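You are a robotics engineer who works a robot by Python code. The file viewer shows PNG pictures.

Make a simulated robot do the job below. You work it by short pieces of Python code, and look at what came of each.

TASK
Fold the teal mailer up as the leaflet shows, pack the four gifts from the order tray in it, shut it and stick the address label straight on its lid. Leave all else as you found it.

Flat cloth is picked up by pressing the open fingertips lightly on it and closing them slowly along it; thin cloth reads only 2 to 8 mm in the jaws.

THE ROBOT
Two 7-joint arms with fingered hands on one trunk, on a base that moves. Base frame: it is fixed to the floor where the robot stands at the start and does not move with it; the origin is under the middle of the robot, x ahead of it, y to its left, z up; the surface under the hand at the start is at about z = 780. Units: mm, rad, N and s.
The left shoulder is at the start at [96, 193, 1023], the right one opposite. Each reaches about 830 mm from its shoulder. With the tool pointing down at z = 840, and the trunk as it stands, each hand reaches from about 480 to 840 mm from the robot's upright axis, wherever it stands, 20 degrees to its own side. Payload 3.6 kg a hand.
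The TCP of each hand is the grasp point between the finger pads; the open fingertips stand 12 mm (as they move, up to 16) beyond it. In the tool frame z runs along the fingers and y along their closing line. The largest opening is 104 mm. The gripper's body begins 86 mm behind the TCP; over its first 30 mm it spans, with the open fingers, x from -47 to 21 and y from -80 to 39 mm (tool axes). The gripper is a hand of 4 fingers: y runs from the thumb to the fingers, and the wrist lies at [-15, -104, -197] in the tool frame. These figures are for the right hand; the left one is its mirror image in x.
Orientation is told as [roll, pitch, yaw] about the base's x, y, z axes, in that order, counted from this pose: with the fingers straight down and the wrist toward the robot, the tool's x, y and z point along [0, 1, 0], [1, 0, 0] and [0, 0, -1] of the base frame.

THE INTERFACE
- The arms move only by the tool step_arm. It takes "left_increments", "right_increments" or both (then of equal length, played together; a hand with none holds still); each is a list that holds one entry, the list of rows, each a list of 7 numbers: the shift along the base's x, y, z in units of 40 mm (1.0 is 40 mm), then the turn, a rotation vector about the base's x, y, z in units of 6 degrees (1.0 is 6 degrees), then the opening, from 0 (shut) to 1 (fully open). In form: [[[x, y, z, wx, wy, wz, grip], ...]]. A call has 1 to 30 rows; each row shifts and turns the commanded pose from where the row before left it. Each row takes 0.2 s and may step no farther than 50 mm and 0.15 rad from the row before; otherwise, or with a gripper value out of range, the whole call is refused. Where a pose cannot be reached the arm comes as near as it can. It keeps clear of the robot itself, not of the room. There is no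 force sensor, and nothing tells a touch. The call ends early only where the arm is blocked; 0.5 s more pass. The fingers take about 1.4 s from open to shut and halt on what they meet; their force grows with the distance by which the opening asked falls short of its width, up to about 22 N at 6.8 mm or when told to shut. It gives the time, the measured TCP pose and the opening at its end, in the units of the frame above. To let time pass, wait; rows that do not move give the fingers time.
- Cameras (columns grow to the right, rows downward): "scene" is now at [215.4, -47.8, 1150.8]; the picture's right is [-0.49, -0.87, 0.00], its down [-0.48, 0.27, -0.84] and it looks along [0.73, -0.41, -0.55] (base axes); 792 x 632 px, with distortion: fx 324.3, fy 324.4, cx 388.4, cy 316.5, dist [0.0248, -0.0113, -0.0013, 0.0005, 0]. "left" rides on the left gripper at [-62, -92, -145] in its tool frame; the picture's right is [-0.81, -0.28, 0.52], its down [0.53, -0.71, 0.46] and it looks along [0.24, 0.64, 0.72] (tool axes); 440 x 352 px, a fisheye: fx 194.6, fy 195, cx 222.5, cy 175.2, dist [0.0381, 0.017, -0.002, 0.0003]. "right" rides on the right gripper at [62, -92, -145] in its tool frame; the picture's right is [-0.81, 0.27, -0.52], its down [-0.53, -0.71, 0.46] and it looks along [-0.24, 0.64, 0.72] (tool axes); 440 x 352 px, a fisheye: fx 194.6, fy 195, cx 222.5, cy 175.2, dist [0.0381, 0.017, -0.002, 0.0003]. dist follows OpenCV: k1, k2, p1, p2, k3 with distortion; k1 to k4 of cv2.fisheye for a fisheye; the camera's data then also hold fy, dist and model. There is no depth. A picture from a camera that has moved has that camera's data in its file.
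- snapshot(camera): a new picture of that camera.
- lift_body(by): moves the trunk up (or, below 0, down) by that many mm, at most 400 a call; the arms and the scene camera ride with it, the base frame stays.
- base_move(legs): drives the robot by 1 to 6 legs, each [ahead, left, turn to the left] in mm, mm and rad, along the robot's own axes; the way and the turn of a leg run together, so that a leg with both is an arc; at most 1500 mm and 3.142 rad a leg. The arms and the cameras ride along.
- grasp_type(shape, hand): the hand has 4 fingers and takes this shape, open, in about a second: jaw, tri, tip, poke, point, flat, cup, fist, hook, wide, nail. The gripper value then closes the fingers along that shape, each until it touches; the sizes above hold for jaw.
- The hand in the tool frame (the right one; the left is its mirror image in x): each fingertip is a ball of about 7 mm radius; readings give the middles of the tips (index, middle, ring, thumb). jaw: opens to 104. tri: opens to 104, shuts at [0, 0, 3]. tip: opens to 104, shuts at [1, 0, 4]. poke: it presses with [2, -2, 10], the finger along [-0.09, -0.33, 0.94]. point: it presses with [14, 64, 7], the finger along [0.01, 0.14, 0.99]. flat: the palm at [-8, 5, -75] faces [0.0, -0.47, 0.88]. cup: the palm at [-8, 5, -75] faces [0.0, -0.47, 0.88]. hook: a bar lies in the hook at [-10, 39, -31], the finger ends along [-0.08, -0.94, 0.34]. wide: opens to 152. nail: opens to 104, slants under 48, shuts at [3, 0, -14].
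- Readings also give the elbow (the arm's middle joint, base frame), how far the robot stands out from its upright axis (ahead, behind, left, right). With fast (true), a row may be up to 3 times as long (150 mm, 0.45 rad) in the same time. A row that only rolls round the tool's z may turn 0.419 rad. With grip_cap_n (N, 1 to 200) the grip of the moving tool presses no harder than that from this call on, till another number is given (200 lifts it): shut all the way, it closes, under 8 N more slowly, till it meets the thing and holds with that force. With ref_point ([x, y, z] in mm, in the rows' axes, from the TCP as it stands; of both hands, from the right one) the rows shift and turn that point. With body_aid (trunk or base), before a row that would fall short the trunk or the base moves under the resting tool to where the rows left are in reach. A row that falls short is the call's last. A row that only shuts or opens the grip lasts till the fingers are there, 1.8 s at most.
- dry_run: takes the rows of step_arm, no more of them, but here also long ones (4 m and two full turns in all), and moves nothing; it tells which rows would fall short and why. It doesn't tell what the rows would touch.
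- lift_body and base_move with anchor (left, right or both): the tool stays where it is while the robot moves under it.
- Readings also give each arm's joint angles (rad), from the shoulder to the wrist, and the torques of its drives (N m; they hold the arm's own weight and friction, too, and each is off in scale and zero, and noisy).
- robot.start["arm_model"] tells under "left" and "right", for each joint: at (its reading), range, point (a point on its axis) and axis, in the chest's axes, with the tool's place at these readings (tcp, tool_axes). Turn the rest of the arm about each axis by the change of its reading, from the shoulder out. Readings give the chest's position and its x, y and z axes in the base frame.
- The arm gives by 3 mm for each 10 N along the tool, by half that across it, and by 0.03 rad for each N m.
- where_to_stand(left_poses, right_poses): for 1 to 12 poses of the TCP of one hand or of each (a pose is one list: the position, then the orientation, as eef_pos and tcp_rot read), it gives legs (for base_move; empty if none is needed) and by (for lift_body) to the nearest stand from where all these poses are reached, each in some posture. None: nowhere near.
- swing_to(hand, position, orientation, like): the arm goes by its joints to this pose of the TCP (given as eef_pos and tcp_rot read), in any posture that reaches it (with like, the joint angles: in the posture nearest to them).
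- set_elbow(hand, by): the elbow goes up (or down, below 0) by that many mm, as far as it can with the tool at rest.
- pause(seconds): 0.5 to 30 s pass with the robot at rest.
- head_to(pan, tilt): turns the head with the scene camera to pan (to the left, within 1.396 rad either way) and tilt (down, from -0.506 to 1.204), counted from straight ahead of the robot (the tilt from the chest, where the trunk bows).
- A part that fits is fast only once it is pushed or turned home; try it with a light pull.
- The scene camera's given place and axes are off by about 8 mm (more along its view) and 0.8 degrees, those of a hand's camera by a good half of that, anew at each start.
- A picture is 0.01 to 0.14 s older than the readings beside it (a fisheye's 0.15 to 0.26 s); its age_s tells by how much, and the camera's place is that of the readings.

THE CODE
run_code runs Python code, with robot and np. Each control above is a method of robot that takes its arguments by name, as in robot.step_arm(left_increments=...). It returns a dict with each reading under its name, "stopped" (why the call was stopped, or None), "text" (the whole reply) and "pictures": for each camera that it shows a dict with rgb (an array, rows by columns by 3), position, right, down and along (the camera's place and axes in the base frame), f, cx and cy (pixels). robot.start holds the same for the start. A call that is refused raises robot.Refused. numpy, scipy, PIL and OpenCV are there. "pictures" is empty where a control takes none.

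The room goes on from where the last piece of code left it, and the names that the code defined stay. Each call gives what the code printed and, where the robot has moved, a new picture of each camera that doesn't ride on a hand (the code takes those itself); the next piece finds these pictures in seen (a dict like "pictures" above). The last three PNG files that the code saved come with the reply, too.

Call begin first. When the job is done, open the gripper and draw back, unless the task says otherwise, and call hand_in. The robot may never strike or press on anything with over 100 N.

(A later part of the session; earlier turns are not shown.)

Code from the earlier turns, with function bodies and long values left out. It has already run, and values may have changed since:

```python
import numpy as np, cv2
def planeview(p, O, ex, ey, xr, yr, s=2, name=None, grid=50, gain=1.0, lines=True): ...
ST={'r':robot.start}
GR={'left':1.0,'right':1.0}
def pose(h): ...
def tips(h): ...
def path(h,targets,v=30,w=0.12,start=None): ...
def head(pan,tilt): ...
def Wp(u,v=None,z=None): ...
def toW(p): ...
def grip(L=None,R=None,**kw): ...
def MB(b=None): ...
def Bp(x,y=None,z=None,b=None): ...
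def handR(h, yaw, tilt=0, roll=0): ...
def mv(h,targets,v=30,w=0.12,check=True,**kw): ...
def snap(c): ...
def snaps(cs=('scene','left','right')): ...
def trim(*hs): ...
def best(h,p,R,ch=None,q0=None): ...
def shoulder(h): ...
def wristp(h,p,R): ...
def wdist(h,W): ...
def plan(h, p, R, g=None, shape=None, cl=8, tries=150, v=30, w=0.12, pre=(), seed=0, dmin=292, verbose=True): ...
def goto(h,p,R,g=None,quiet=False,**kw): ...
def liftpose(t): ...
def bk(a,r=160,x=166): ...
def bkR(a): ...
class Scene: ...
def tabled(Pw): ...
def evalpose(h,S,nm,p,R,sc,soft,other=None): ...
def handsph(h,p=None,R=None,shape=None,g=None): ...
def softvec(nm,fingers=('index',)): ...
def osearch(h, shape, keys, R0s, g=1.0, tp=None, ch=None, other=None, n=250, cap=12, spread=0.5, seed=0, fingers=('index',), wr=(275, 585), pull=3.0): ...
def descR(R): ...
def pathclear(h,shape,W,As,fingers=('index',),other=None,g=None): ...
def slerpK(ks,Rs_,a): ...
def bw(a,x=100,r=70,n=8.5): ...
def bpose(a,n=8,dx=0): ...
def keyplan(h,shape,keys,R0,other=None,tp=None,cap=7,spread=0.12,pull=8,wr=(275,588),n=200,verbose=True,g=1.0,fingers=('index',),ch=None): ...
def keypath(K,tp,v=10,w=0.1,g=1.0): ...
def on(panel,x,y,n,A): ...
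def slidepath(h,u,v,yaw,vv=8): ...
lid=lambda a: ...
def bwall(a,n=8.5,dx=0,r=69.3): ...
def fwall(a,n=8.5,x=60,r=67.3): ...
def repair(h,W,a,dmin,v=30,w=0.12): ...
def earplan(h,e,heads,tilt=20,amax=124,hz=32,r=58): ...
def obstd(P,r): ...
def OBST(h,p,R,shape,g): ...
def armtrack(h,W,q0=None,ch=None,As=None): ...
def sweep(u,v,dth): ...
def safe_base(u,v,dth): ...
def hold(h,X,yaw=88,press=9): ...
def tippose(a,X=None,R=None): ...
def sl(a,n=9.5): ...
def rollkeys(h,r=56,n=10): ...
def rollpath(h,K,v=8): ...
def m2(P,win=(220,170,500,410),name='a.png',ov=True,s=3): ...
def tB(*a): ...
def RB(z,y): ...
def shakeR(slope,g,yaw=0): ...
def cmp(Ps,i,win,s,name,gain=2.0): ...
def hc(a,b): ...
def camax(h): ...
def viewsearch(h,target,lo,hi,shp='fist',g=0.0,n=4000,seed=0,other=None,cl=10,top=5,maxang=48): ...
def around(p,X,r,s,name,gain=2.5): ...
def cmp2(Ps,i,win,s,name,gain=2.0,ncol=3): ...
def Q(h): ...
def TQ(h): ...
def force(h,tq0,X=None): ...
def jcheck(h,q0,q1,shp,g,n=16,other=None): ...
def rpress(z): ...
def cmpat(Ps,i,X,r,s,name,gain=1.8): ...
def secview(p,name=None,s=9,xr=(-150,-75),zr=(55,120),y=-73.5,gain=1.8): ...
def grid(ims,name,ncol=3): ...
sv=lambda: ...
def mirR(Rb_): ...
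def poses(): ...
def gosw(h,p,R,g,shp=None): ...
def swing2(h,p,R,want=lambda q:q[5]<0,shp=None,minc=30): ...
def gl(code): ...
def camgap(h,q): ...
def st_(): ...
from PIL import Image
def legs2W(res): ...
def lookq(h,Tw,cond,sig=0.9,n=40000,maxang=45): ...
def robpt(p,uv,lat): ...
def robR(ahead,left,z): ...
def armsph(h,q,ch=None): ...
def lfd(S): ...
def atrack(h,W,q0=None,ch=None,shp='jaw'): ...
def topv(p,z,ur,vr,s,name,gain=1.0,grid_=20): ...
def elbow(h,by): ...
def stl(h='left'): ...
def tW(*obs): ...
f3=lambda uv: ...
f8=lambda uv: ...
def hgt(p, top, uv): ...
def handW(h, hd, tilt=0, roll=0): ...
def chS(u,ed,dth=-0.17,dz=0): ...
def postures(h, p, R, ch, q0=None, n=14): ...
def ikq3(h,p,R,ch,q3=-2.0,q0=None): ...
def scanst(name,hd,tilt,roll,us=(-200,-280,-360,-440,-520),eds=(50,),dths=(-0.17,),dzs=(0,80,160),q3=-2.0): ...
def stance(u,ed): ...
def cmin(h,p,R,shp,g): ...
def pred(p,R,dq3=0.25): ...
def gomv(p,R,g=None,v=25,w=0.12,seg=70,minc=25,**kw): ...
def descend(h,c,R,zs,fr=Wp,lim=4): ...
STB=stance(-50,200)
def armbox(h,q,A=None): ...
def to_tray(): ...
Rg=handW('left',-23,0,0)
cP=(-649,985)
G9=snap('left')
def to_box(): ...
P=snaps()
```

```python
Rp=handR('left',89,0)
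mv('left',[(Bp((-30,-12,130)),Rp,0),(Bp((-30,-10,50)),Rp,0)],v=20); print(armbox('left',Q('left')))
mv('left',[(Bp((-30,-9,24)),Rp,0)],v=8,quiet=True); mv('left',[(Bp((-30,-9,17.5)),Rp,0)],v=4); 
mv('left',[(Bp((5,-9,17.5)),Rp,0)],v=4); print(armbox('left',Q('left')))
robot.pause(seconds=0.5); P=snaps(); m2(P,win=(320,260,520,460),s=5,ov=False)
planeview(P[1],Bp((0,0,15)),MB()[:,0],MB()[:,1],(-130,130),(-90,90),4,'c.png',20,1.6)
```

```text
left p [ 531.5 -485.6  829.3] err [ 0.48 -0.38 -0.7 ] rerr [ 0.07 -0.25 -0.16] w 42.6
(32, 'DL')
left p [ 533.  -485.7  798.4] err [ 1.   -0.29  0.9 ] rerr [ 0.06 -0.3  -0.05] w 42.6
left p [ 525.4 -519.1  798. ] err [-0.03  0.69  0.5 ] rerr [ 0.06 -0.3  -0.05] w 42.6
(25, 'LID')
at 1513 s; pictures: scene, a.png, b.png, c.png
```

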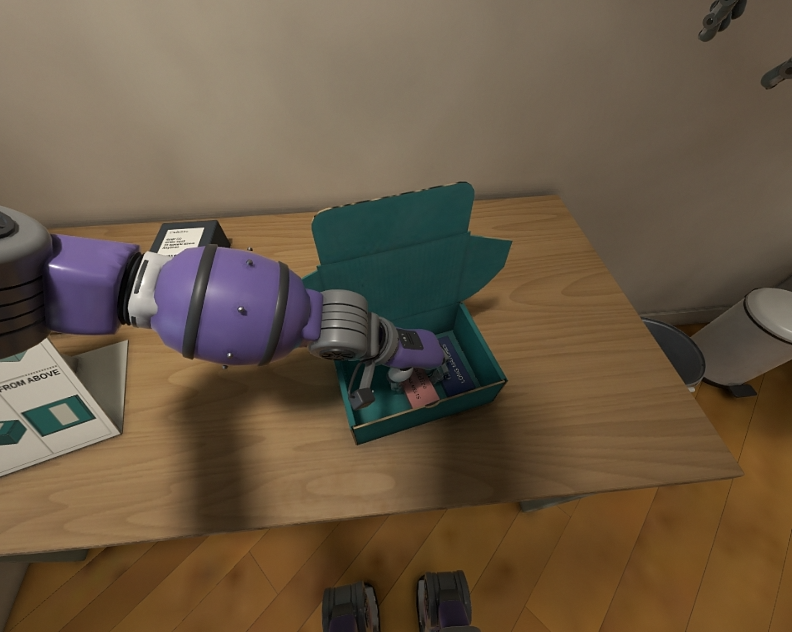

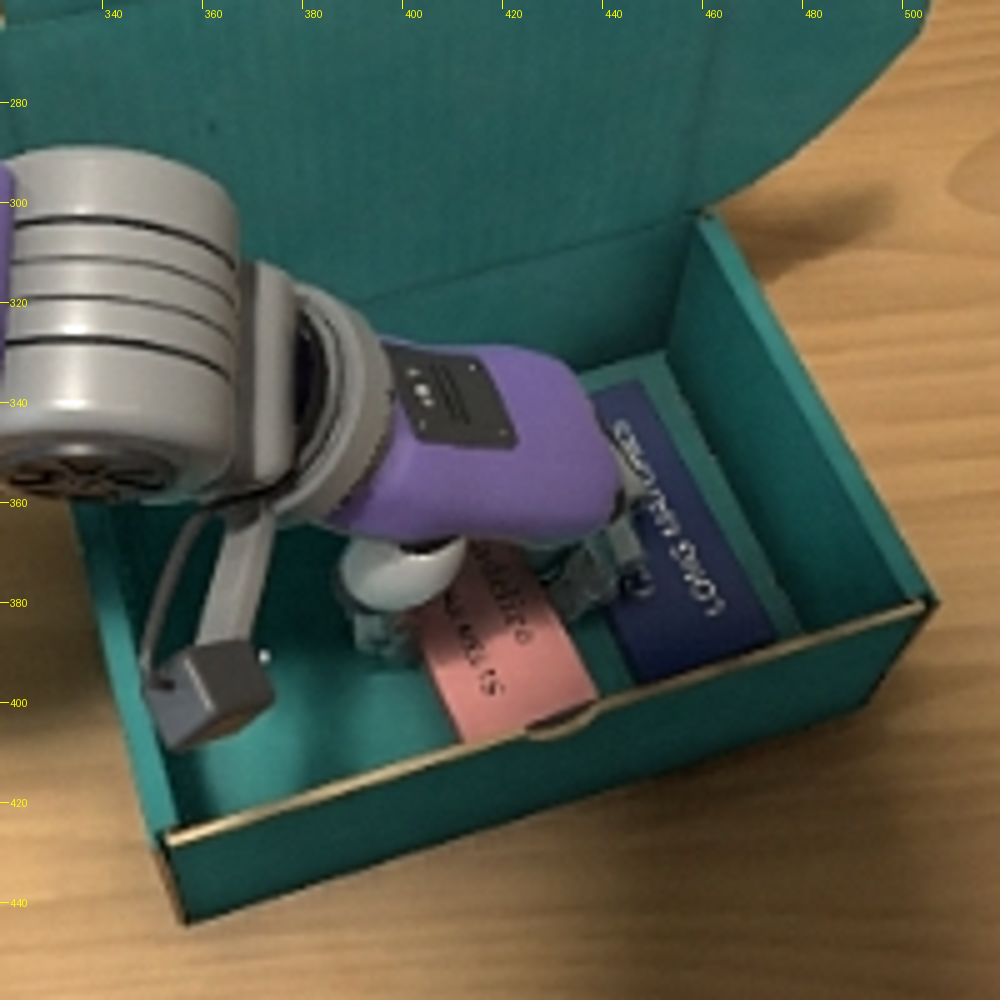

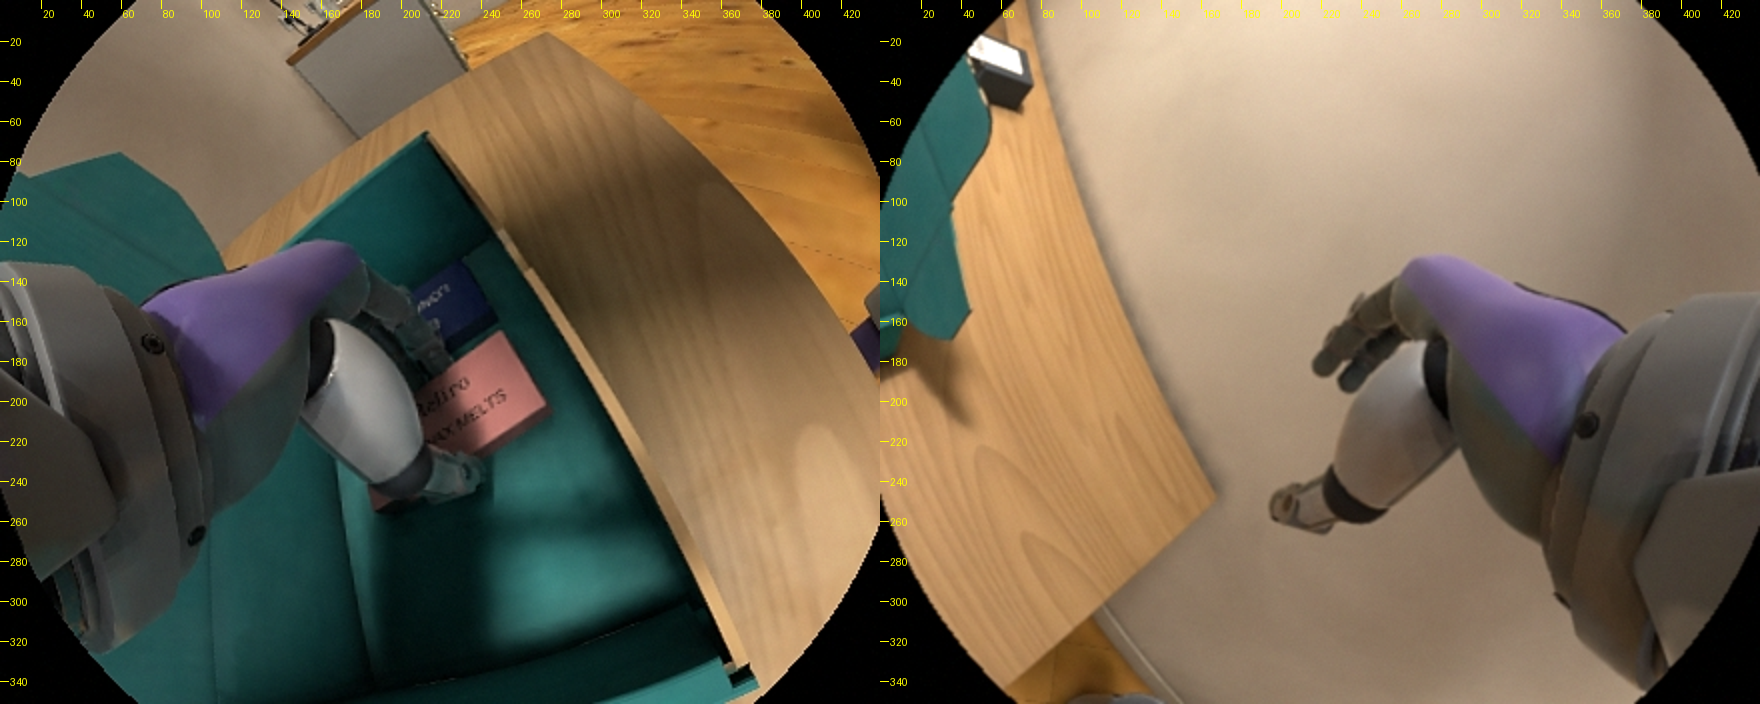

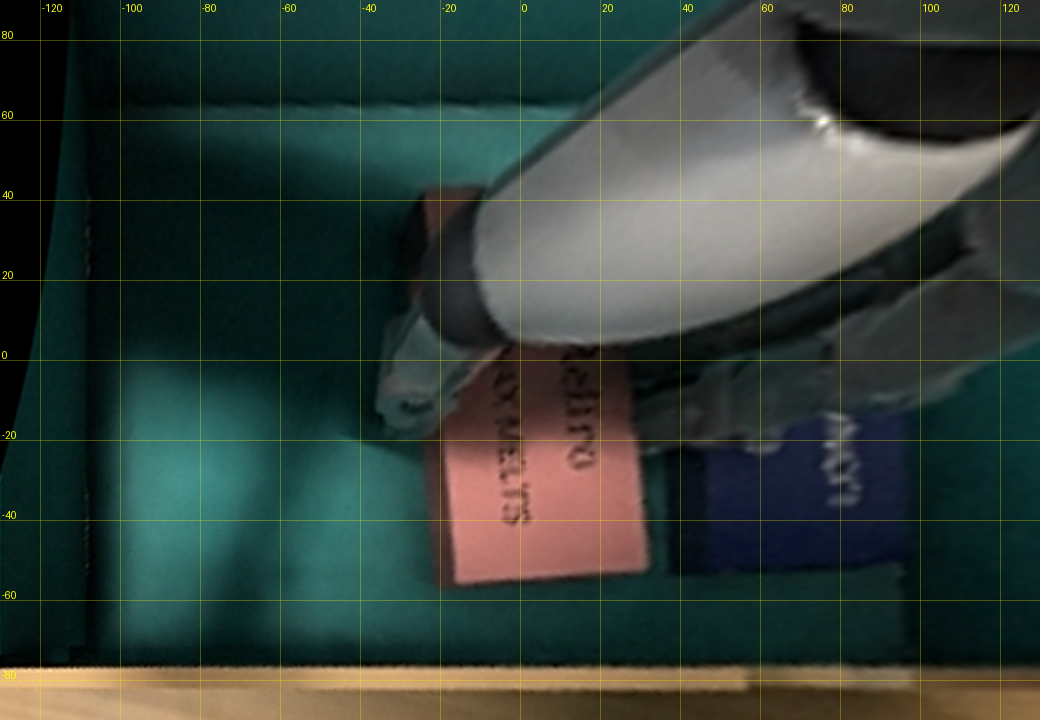

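```python
mv('left',[(Bp((1,-6,16)),Rp,0)],v=4,check=False)
grip(L=0.52)
mv('left',[(Bp((1,-7,40)),Rp,0.52)],v=8,quiet=True)
mv('left',[(Bp((0,-12,90)),Rp,0.56),(Bp((0,-30,160)),Rp,0.56)],v=18)
robot.pause(seconds=0.5); P=snaps()
planeview(P[1],Bp((0,0,15)),MB()[:,0],MB()[:,1],(-130,130),(-90,90),4,'c.png',20,1.6)
to_tray()
```

```text
left p [ 529.4 -516.1  796.5] err [0.27 0.32 0.5 ] rerr [ 0.06 -0.3  -0.16] w 42.6
left p [ 529.5 -516.   796.2] err [0.37 0.42 0.2 ] rerr [ 0.06 -0.3  -0.05] w 54.6
left p [ 505.4 -510.7  939.7] err [-0.35  0.24 -0.3 ] rerr [ 0.06 -0.3  -0.05] w 58.1
elbow None [-419.  441.  615.] [ 2.9   0.81 -2.43  1.75  2.54 -0.87 -0.7 ] leaf 314 cam 45
sweep {'left': (102, 111), 'right': (91, 360)}
base None [447.4, 148.3, -0.378]
sweep {'left': (374, 152), 'right': (141, 345)}
base None [525.5, 133.3, -0.385]
  elbow [-925.  673.  613.] [ 2.9   0.82 -2.43  1.75  2.54 -0.87 -0.69] leaf arm 215 hand 212 cam 45 tcp [-633.9  903.6  384.6]
at 1533 s; pictures: scene, c.png
```

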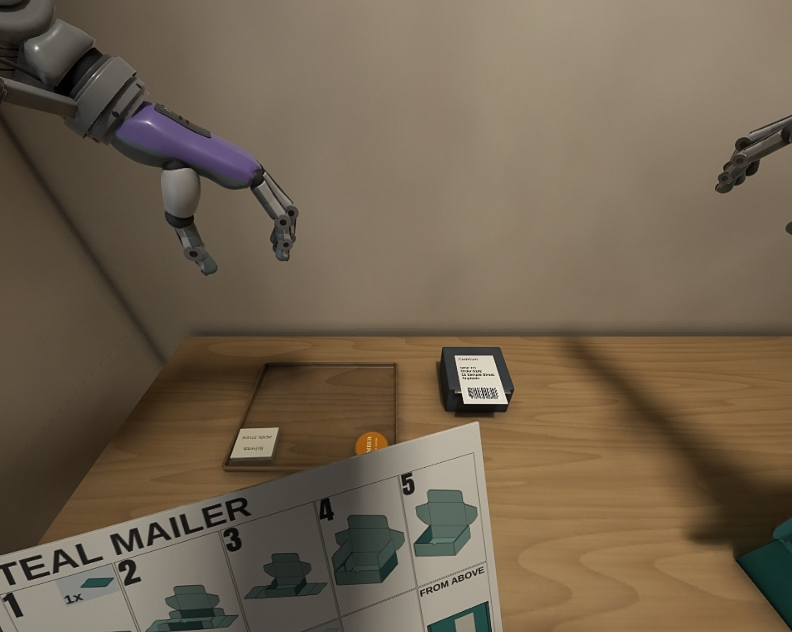

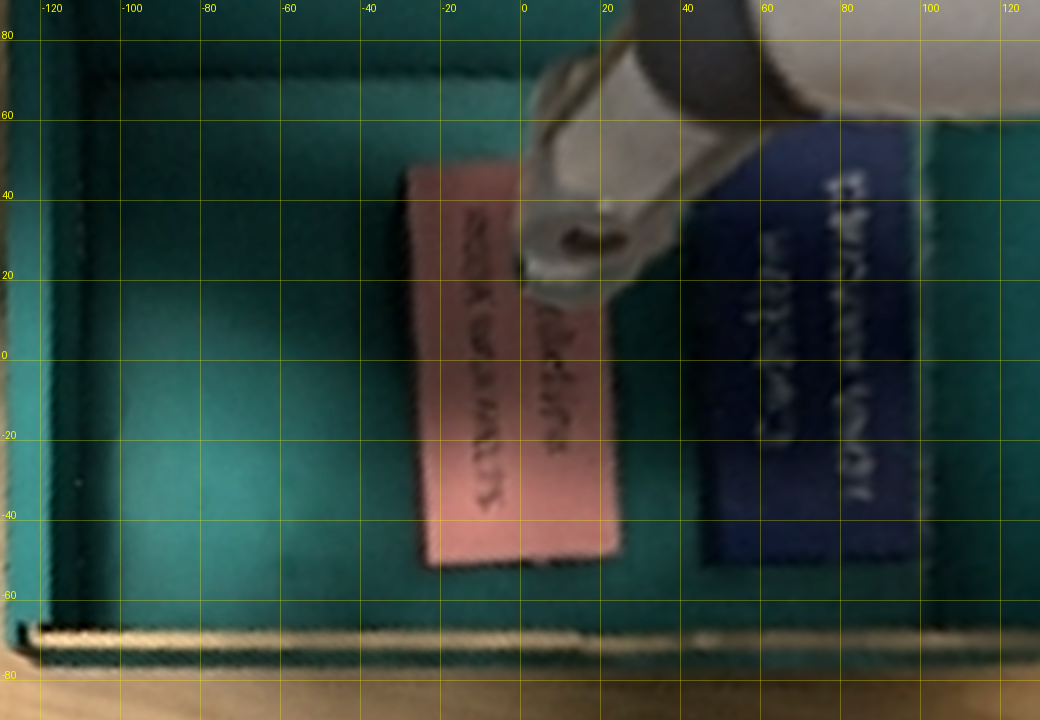

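```python
Rg=handW('left',112,0,0); cT=(-520.5,860)
print(pred(Wp(*cT,35),Rg))
gomv(Wp(-560,930,250),handW('left',100,0),0.15)
gomv(Wp(-530,890,110),Rg,0.15)
gomv(Wp(*cT,50),Rg,0.15,v=12)
print([toW(t).round(1) for t in tips('left')])
descend('left',cT,Rg,[44,41,39,37,35,33,31],lim=1.6)
robot.pause(seconds=0.5); G9=snap('left')
Image.fromarray(G9['rgb']).resize((1320,1056),Image.LANCZOS).save('a.png')
```

```text
([(95, 0.01, 61), (87, 0.39, 55)], 83)
  elbow [-863.  767.  504.] [ 2.23  0.66 -1.98  1.47  2.38 -0.97 -1.07] leaf arm 164 hand 186 cam 33 tcp [-558.   929.9  249. ]
  elbow [-831.  785.  430.] [ 1.94  0.55 -1.99  1.43  2.31 -0.84 -1.31] leaf arm 114 hand 130 cam 42 tcp [-527.2  887.8  110.3]
  elbow [-824.  783.  396.] [ 1.83  0.52 -2.03  1.45  2.25 -0.7  -1.31] leaf arm 86 hand 96 cam 51 tcp [-519.9  859.5   51. ]
[array([-507.3,  848. ,   46.7]), array([-501.7,  864.3,   47.5]), array([-495.2,  880.3,   51. ]), array([-534.9,  865.5,   48.3])]
44 [-517.7  858.4   44.8] [-1.4 -0.2  1.7] [0. 0. 0. 0.]
at 1542 s; pictures: scene, a.png
```

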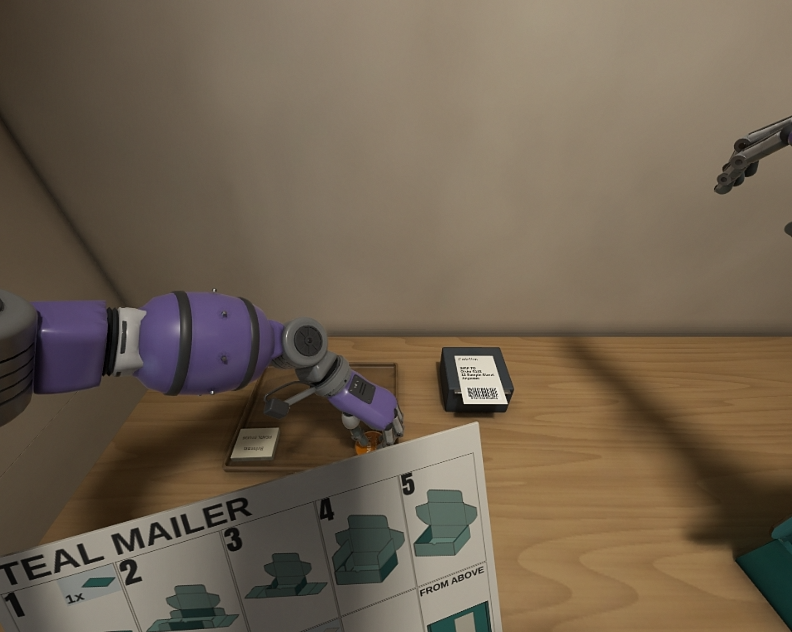

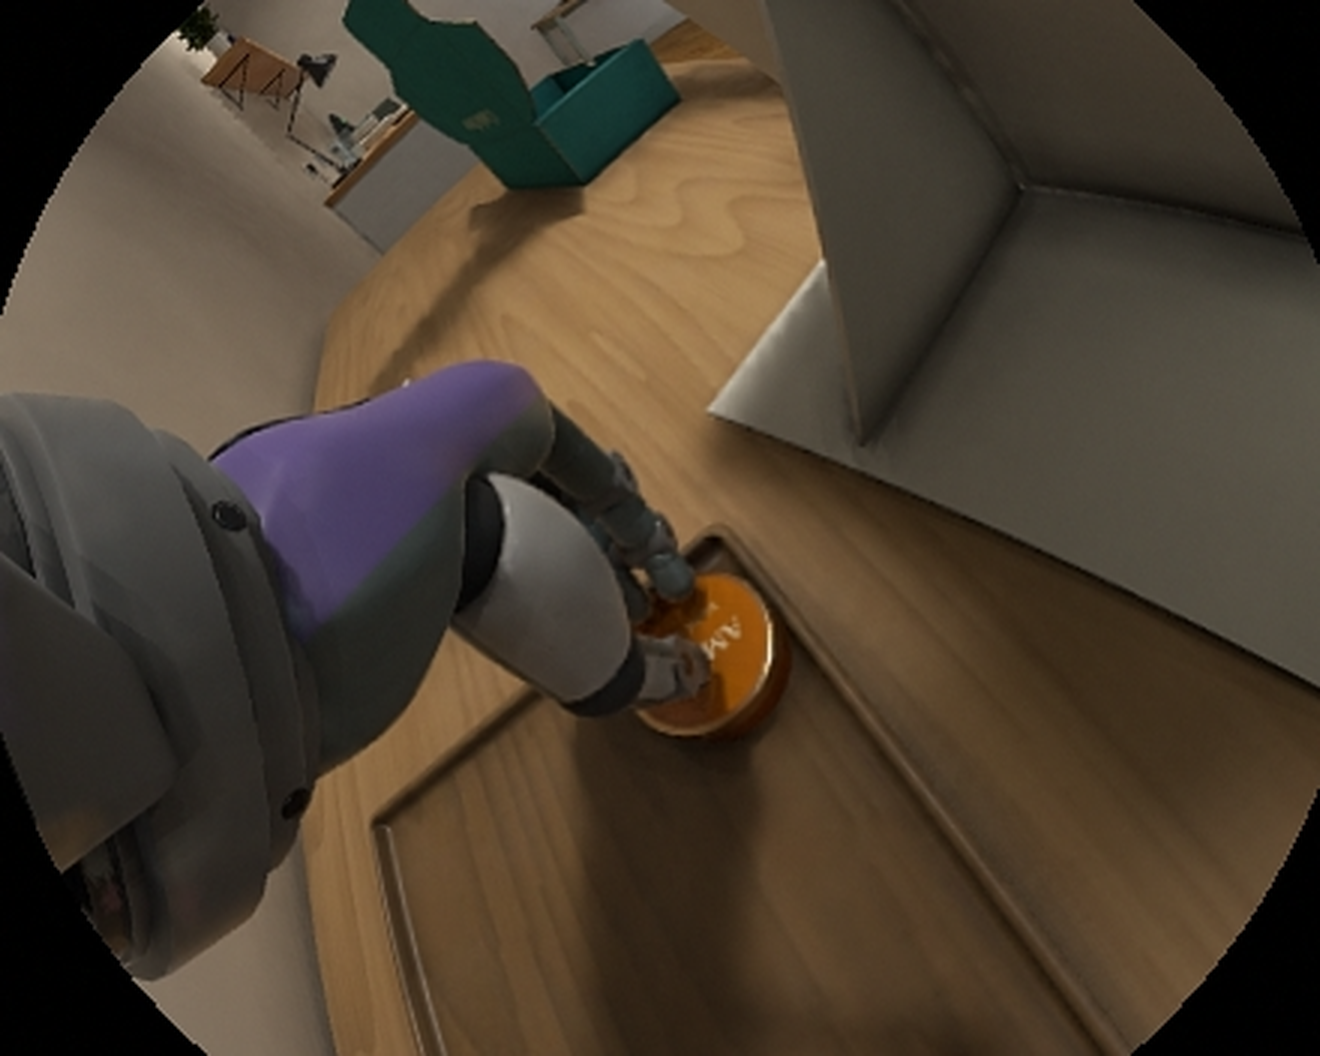

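```python
def descend(h,c,R,zs,fr=Wp,lim=3):
    tq0=TQ(h); t0=np.array(ST['r'][h+'_fingertips'])
    for z in zs:
        mv(h,[(fr(*c,z),R,GR[h])],v=8,check=False,quiet=True); f=force(h,tq0); t=np.array(ST['r'][h+'_fingertips'])
        print(z,toW(pose(h)[0]).round(1),np.round(f,1),np.round(np.linalg.norm(t-t0,axis=1),1))
        if f[2]<-lim: break
    return z
cT=(-523,859)
zc=descend('left',cT,Rg,[41,39,37,35,33,31.5,30],lim=3.5)
print([toW(t).round(1) for t in tips('left')])
```

```text
41 [-521.2  859.6   41. ] [ 0.4  0.  -1.2] [0. 0. 0. 0.]
39 [-521.   857.7   40.6] [ 1.8  0.7 -2.3] [0. 0. 0. 0.]
37 [-521.   857.8   38.2] [ 2.7  1.2 -5.2] [0. 0. 0. 0.]
[array([-508.4,  846.3,   33.9]), array([-502.7,  862.6,   34.7]), array([-496.3,  878.6,   38.2]), array([-536. ,  863.8,   35.5])]
at 1543 s; pictures: scene
```

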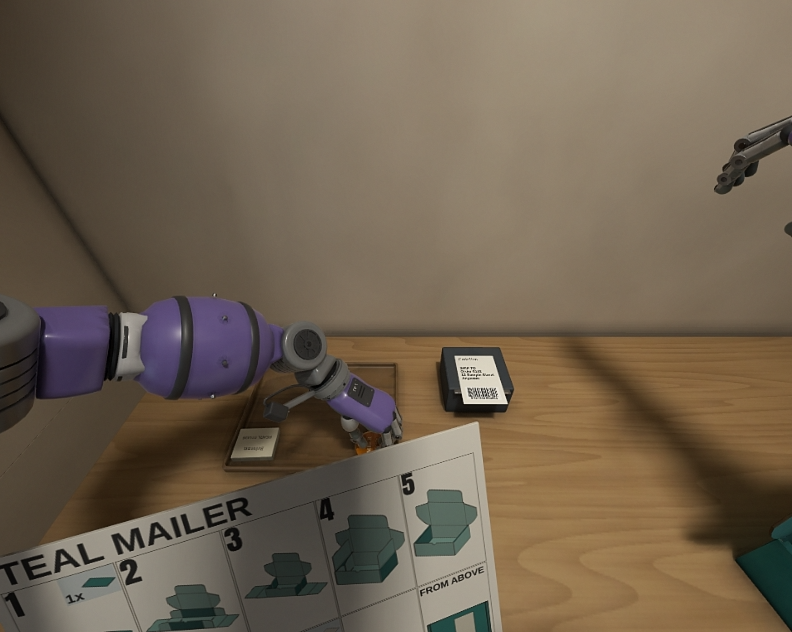

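```python
mv('left',[(Wp(*cT,36),Rg,0.15)],v=4,check=False,quiet=True)
mv('left',[(Wp(cT[0]-25,cT[1]+38,36),Rg,0.15)],v=5,check=False)
mv('left',[(Wp(cT[0]-25,cT[1]+38,65),Rg,0.15)],v=10,check=False)
grip(L=0.76); robot.pause(seconds=0.5); G9=snap('left')
topv(G9,28,(-700,-420),(790,1020),4,'b.png',1.3); print([toW(t).round(1) for t in tips('left')])
```

```text
left p [1010.    14.6  817.6] err [-0.17 -2.8   1.6 ] rerr [-0.36  0.18  0.27] w 15.9
left p [1009.2   15.9  845.6] err [-0.97 -1.5   0.6 ] rerr [-0.08 -0.02  0.16] w 15.6
left p [1009.2   15.8  845.5] err [-0.97 -1.6   0.5 ] rerr [-0.08 -0.02  0.16] w 81.0
[array([-504.8,  872.8,   61.6]), array([-499.8,  890.5,   61.5]), array([-492.2,  904.4,   65.4]), array([-590.5,  915.1,   62.8])]
at 1549 s; pictures: scene, b.png
```

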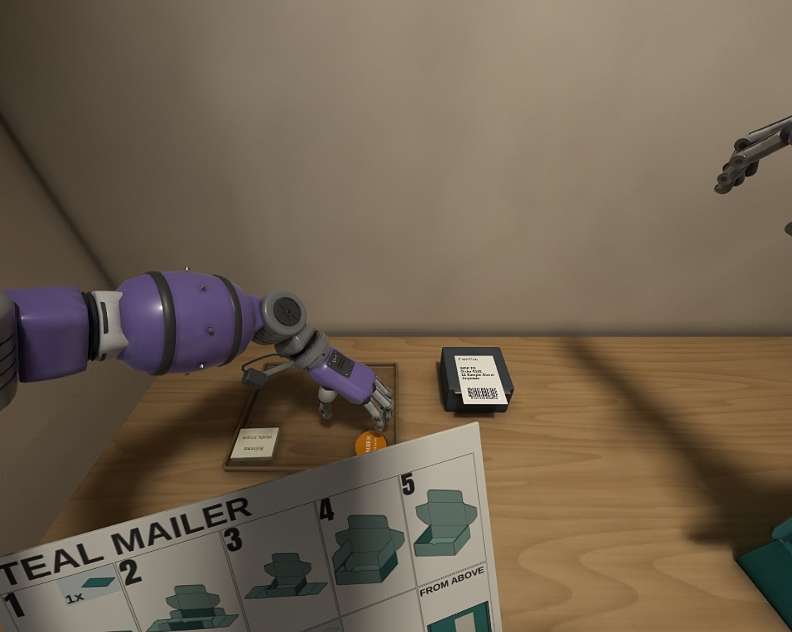

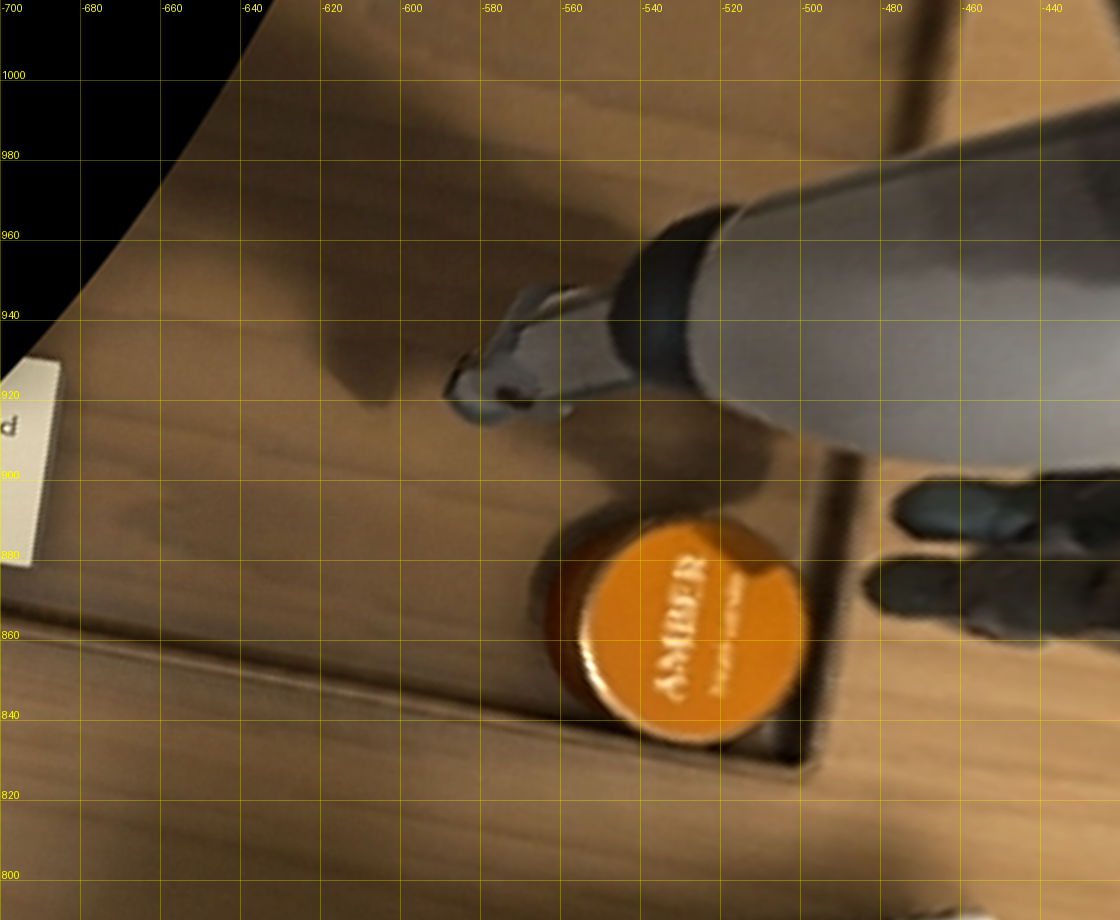

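```python
grip(L=0.15)
mv('left',[(Wp(*cT,48),Rg,0.15)],v=12,quiet=True)
mv('left',[(Wp(*cT,39),Rg,0.15)],v=5,quiet=True)
zc=descend('left',cT,Rg,[36,34,32,30,28],lim=7)
print([toW(t).round(1) for t in tips('left')])
```

```text
left p [1009.3   15.8  845.5] err [-0.87 -1.6   0.5 ] rerr [-0.08 -0.02  0.16] w 14.2
36 [-520.7  859.4   38.7] [ 1.4  1.1 -5. ] [0. 0. 0. 0.]
34 [-519.7  859.4   37.8] [ 0.3 -0.8 -7.1] [2.4 0.  0.  0.8]
[array([-508. ,  848.8,   35.5]), array([-501.2,  863.1,   33.7]), array([-495.7,  880.1,   37.3]), array([-533.4,  864.3,   34.9])]
at 1554 s; pictures: scene
```

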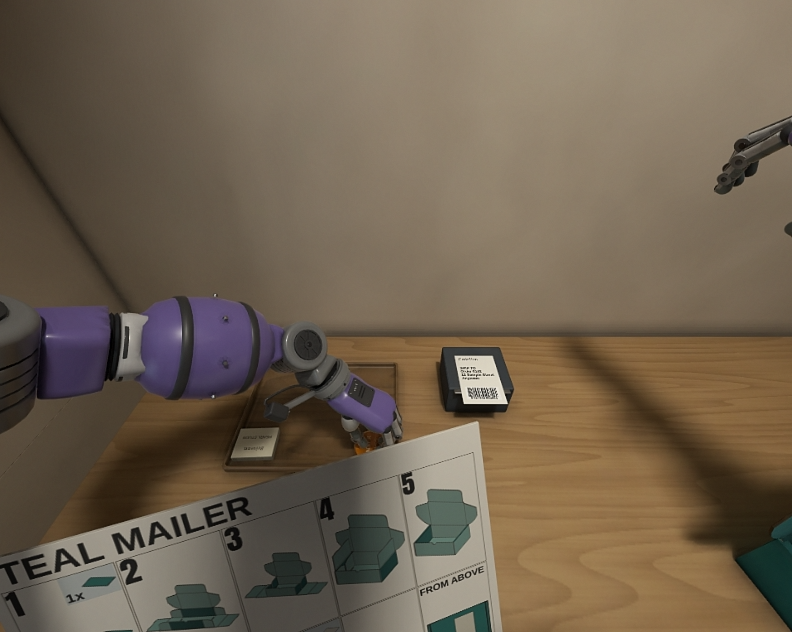

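```python
cT=(-524,859)
mv('left',[(Wp(*cT,52),Rg,0.15)],v=10,check=False,quiet=True)
grip(L=0.72); robot.pause(seconds=0.5); G9=snap('left')
topv(G9,27.5,(-640,-420),(790,960),5,'b.png',1.3); print([toW(t).round(1) for t in tips('left')])
```

```text
left p [965.1   0.8 831.4] err [-2.86 -1.17 -0.6 ] rerr [-0.08 -0.02  0.16] w 74.8
[array([-483.9,  834.4,   47.4]), array([-477.8,  850.4,   46.9]), array([-469.8,  866. ,   51.8]), array([-564.8,  873.5,   48.7])]
at 1556 s; pictures: scene, b.png
```

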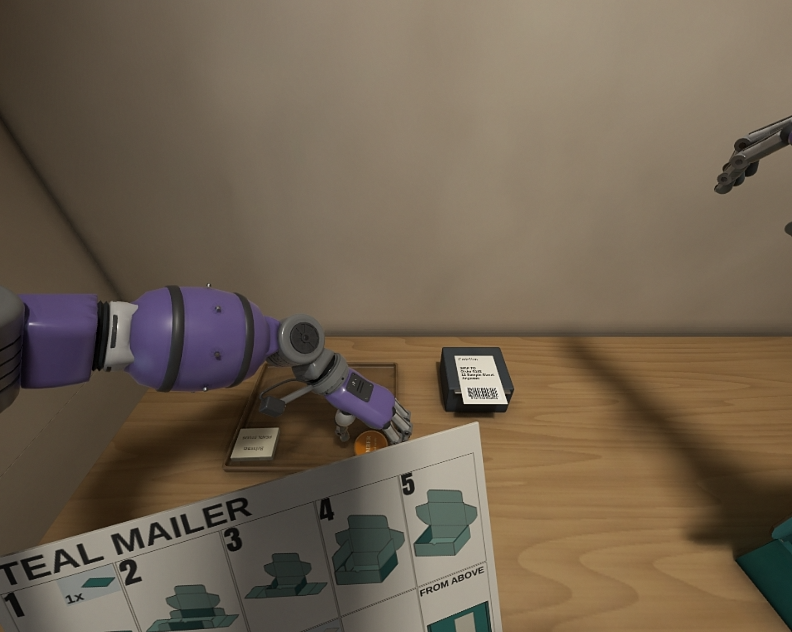

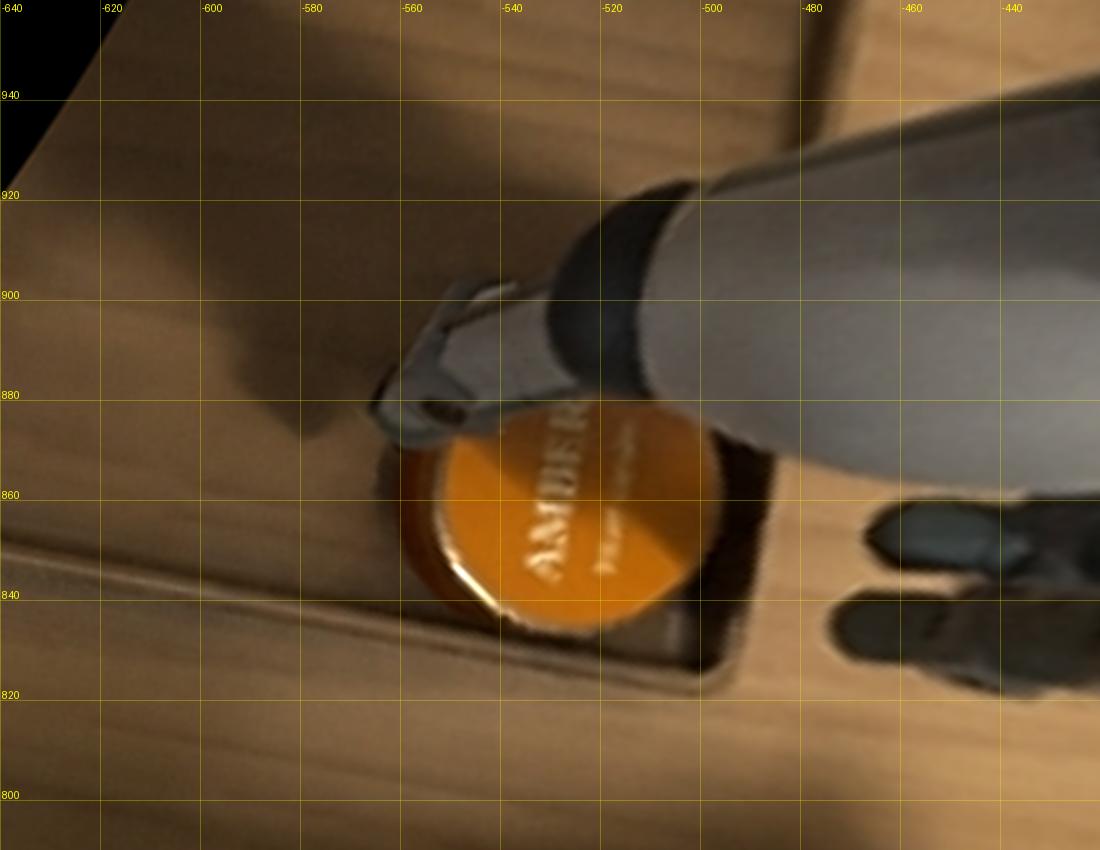

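```python
cT=(-524,861)
mv('left',[(Wp(*cT,36),Rg,0.72)],v=6,quiet=True)
zc=descend('left',cT,Rg,[31,28,26,24],lim=6)
print([toW(t).round(1) for t in tips('left')])
```

```text
31 [-522.9  859.2   30.5] [-0.9 -0.   1.3] [0. 0. 0. 0.]
28 [-522.9  859.8   27.9] [-0.7 -0.3  1.7] [0. 0. 0. 0.]
26 [-520.6  860.6   27.8] [-1.7 -0.7 -1.1] [0. 0. 0. 0.]
24 [-521.6  860.8   26.4] [-1.5 -1.  -4.2] [0.  1.6 0.  0. ]
[array([-483.2,  838.8,   22.7]), array([-476.5,  854.7,   23.7]), array([-469.1,  870.4,   27.2]), array([-564. ,  877.8,   23.3])]
at 1560 s; pictures: scene
```

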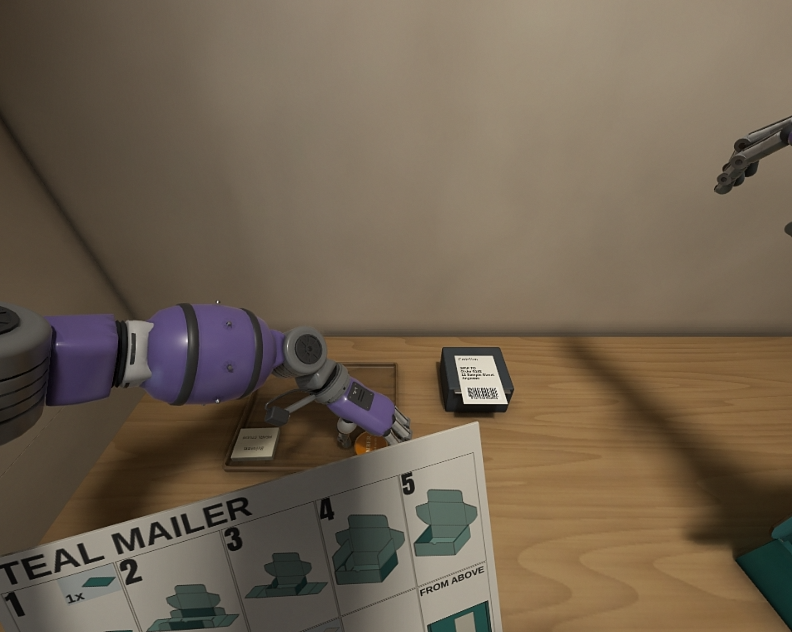

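```python
mv('left',[(Wp(*cT,25.5),Rg,0.72)],v=4,check=False,quiet=True)
grip(L=0.58)
mv('left',[(Wp(cT[0]-2,cT[1]+1,23),Rg,0.58)],v=4,check=False); print([toW(t).round(1) for t in tips('left')])
grip(L=0.0,grip_cap_n=10); print(ST['r']['left_width'],[toW(t).round(1) for t in tips('left')])
mv('left',[(Wp(cT[0]-4,cT[1]+4,45),Rg,0)],v=6); print(ST['r']['left_width'])
robot.pause(seconds=0.5); G9=snap('left')
Image.fromarray(G9['rgb']).resize((1320,1056),Image.LANCZOS).save('a.png')
```

```text
left p [968.4   0.2 805.5] err [-1.51 -1.35  0.  ] rerr [-0.14  0.1   0.27] w 59.0
left p [970.    2.  804.5] err [-1.31 -1.29  1.5 ] rerr [-0.21  0.    0.27] w 59.5
[array([-492.5,  842. ,   20.9]), array([-485.9,  856.8,   20.5]), array([-479.3,  871.6,   24.8]), array([-559.4,  875. ,   21.4])]
left p [969.8   2.3 804.1] err [-1.51 -0.99  1.1 ] rerr [-0.09  0.06  0.27] w 51.9
51.9 [array([-495.2,  842.7,   19.5]), array([-488.2,  858.3,   20. ]), array([-489.4,  875.2,   24.9]), array([-557. ,  873.7,   20.9])]
left p [972.8   3.1 825.1] err [-1.87 -1.51  0.1 ] rerr [-0.1  -0.14  0.16] w 51.6
51.6
at 1565 s; pictures: scene, a.png
```

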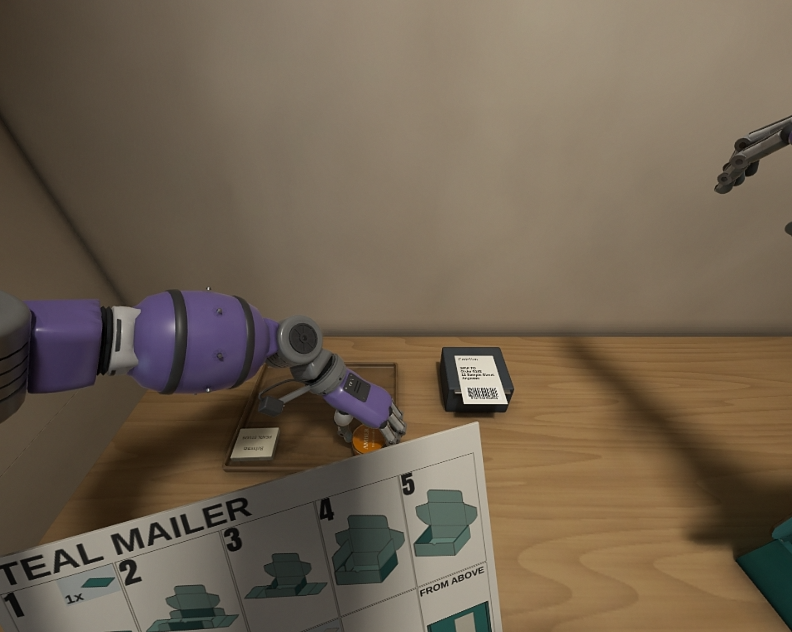

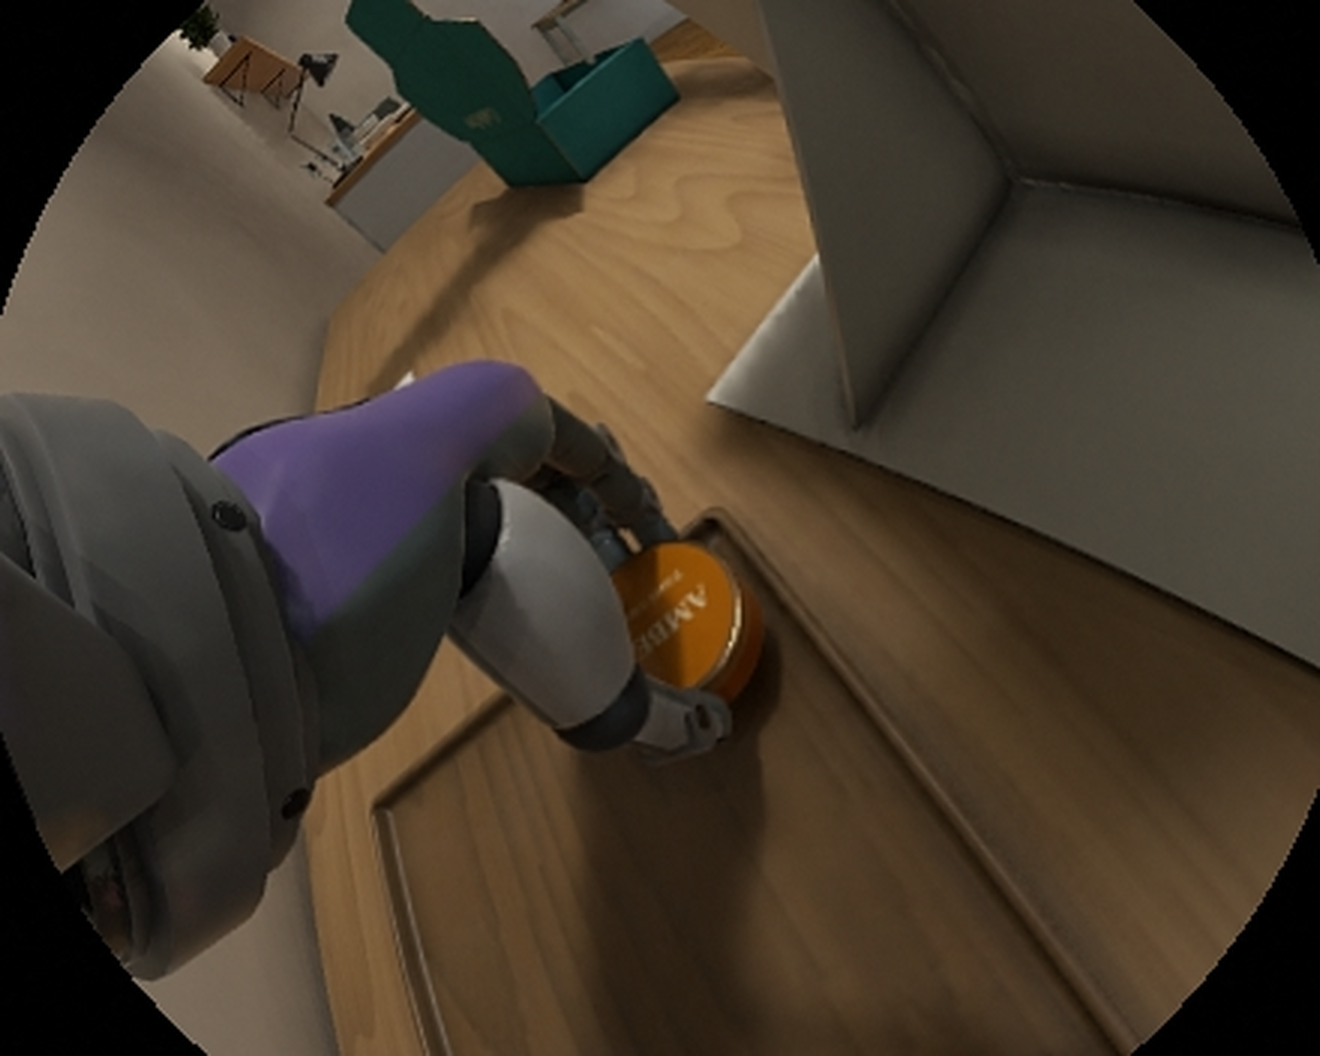

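```python
gomv(Wp(-540,900,150),Rg,0.0,v=20)
gomv(Wp(-570,910,300),handW('left',95,0),0.0,v=25)
to_box()
for X,R in [((-60,0,24),handR('left',0,0)),((-60,15,26),handR('left',0,8)),((-55,25,27),handR('left',0,14)),((-55,32,29),handR('left',0,20)),((-30,0,24),handR('left',0,0))]:
    q=best('left',Bp(X),R,q0=Q('left'))[0][1]
    print(X,cmin('left',Bp(X),R,'jaw',0.62),cmin('left',Bp(X)+[0,0,50],R,'jaw',0.62),armbox('left',q),q.round(2))
```

```text
elbow [-845.  780.  444.] [ 2.    0.59 -1.95  1.44  2.31 -0.92 -1.28] leaf arm 128 hand 146 cam 36 tcp [-538.7  898.2  148.9]
  elbow [-889.  749.  533.] [ 2.36  0.74 -1.98  1.62  2.35 -0.96 -0.88] leaf arm 182 hand 178 cam 36 tcp [-567.6  907.7  301.2]
  elbow [-919.  711.  566.] [ 2.57  0.84 -1.99  1.7   2.34 -1.03 -0.65] leaf arm 197 hand 201 cam 37 tcp [-596.9  898.5  380.5]
51.6
sweep {'left': (369, 140), 'right': (133, 344)}
base None [445.4, 135.0, -0.383]
sweep {'left': (86, 108), 'right': (93, 368)}
base None [188.5, -318.5, -0.378]
  elbow [-411.  480.  563.] [ 2.57  0.84 -1.99  1.69  2.34 -1.04 -0.65] leaf arm 294 hand 336 cam 37 tcp [-87.4 665.5 380. ]
51.3
left p [ 506.1 -478.3  998.3] err [-0.37  2.23 -1.7 ] rerr [0.1  0.21 0.15] w 51.1
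  elbow [-320.  538.  540.] [ 2.37  0.53 -2.11  2.22  1.42 -0.48  0.37] leaf arm 296 hand 392 cam 85 tcp [ 43.1 509.1 218.3]
(-60, 0, 24) (14, 'B') (15, 'LID') (83, 'F') [ 1.38  0.37 -1.78  2.01  0.29 -1.69  1.93]
(-60, 15, 26) (4, 'B') (6, 'LID') (72, 'F') [ 1.28  0.37 -1.74  2.    0.07 -1.74  1.87]
(-55, 25, 27) (-2, 'B') (-1, 'LID') (61, 'F') [ 1.2   0.35 -1.7   1.96 -0.11 -1.76  1.81]
(-55, 32, 29) (-7, 'B') (-5, 'LID') (53, 'F') [ 1.11  0.35 -1.66  1.93 -0.29 -1.77  1.75]
(-30, 0, 24) (14, 'B') (15, 'LID') (83, 'F') [ 1.39  0.27 -1.78  1.93  0.32 -1.69  1.94]
at 1583 s; pictures: scene
```

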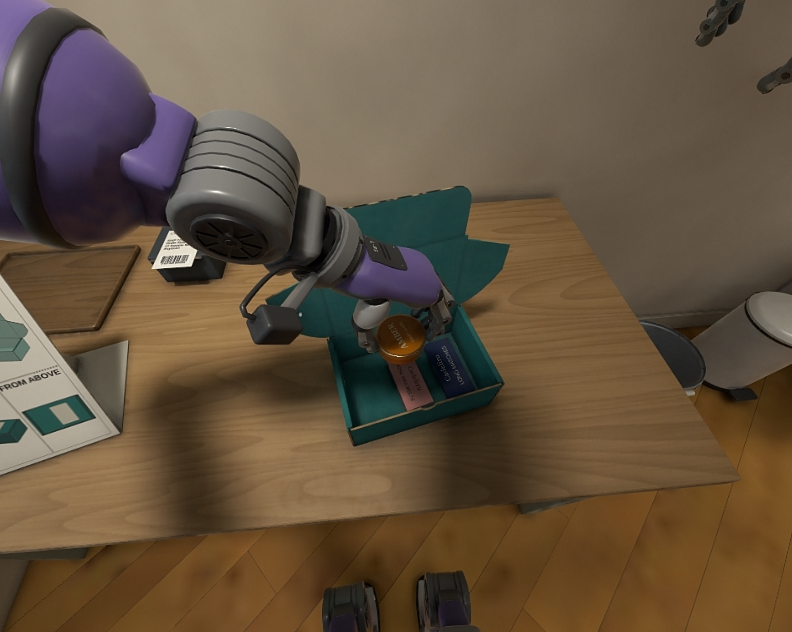

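```python
Rp=handR('left',0,0)
T1=[(Bp((-58,-25,200)),handR('left',45,0),0),(Bp((-60,-12,160)),Rp,0),(Bp((-60,-4,90)),Rp,0),(Bp((-60,-3,35)),Rp,0)]
W=path('left',T1,20,0.12); print(min(cmin('left',w[0],w[1],'jaw',0.52) for w in W), armtrack('left',W))
mv('left',T1,v=20); stl()
mv('left',[(Bp((-60,-3,23)),Rp,0)],v=4); 
mv('left',[(Bp((-31,-2,23)),Rp,0)],v=4,quiet=True)
mv('left',[(Bp((-50,0,23)),Rp,0)],v=6,quiet=True)
robot.pause(seconds=0.5); P=snaps(); m2(P,win=(320,260,520,460),s=5,ov=False)
planeview(P[1],Bp((0,0,16)),MB()[:,0],MB()[:,1],(-130,130),(-90,90),4,'c.png',20,1.6)
```

```text
(15, 'IL') {'err': 0.0, 'margin': 0.08, 'q6': 1.81, 'forearm': (92, 20, 'DL'), 'leaflet': 185, 'q': array([ 1.43,  0.37, -1.81,  2.04,  0.33, -1.71,  1.96])}
left p [ 544.2 -457.   815.1] err [0.67 0.07 0.1 ] rerr [-0.03  0.12  0.11] w 51.3
  elbow [-232.  554.  364.] [ 1.75  0.24 -2.13  2.04  0.54 -1.55  2.28] leaf arm 220 hand 381 cam 105 tcp [ 14.2 541.8  35.1]
left p [ 544.9 -456.2  802.9] err [ 1.37  0.87 -0.1 ] rerr [-0.03  0.12  0.11] w 51.1
at 1593 s; pictures: scene, a.png, b.png, c.png
```

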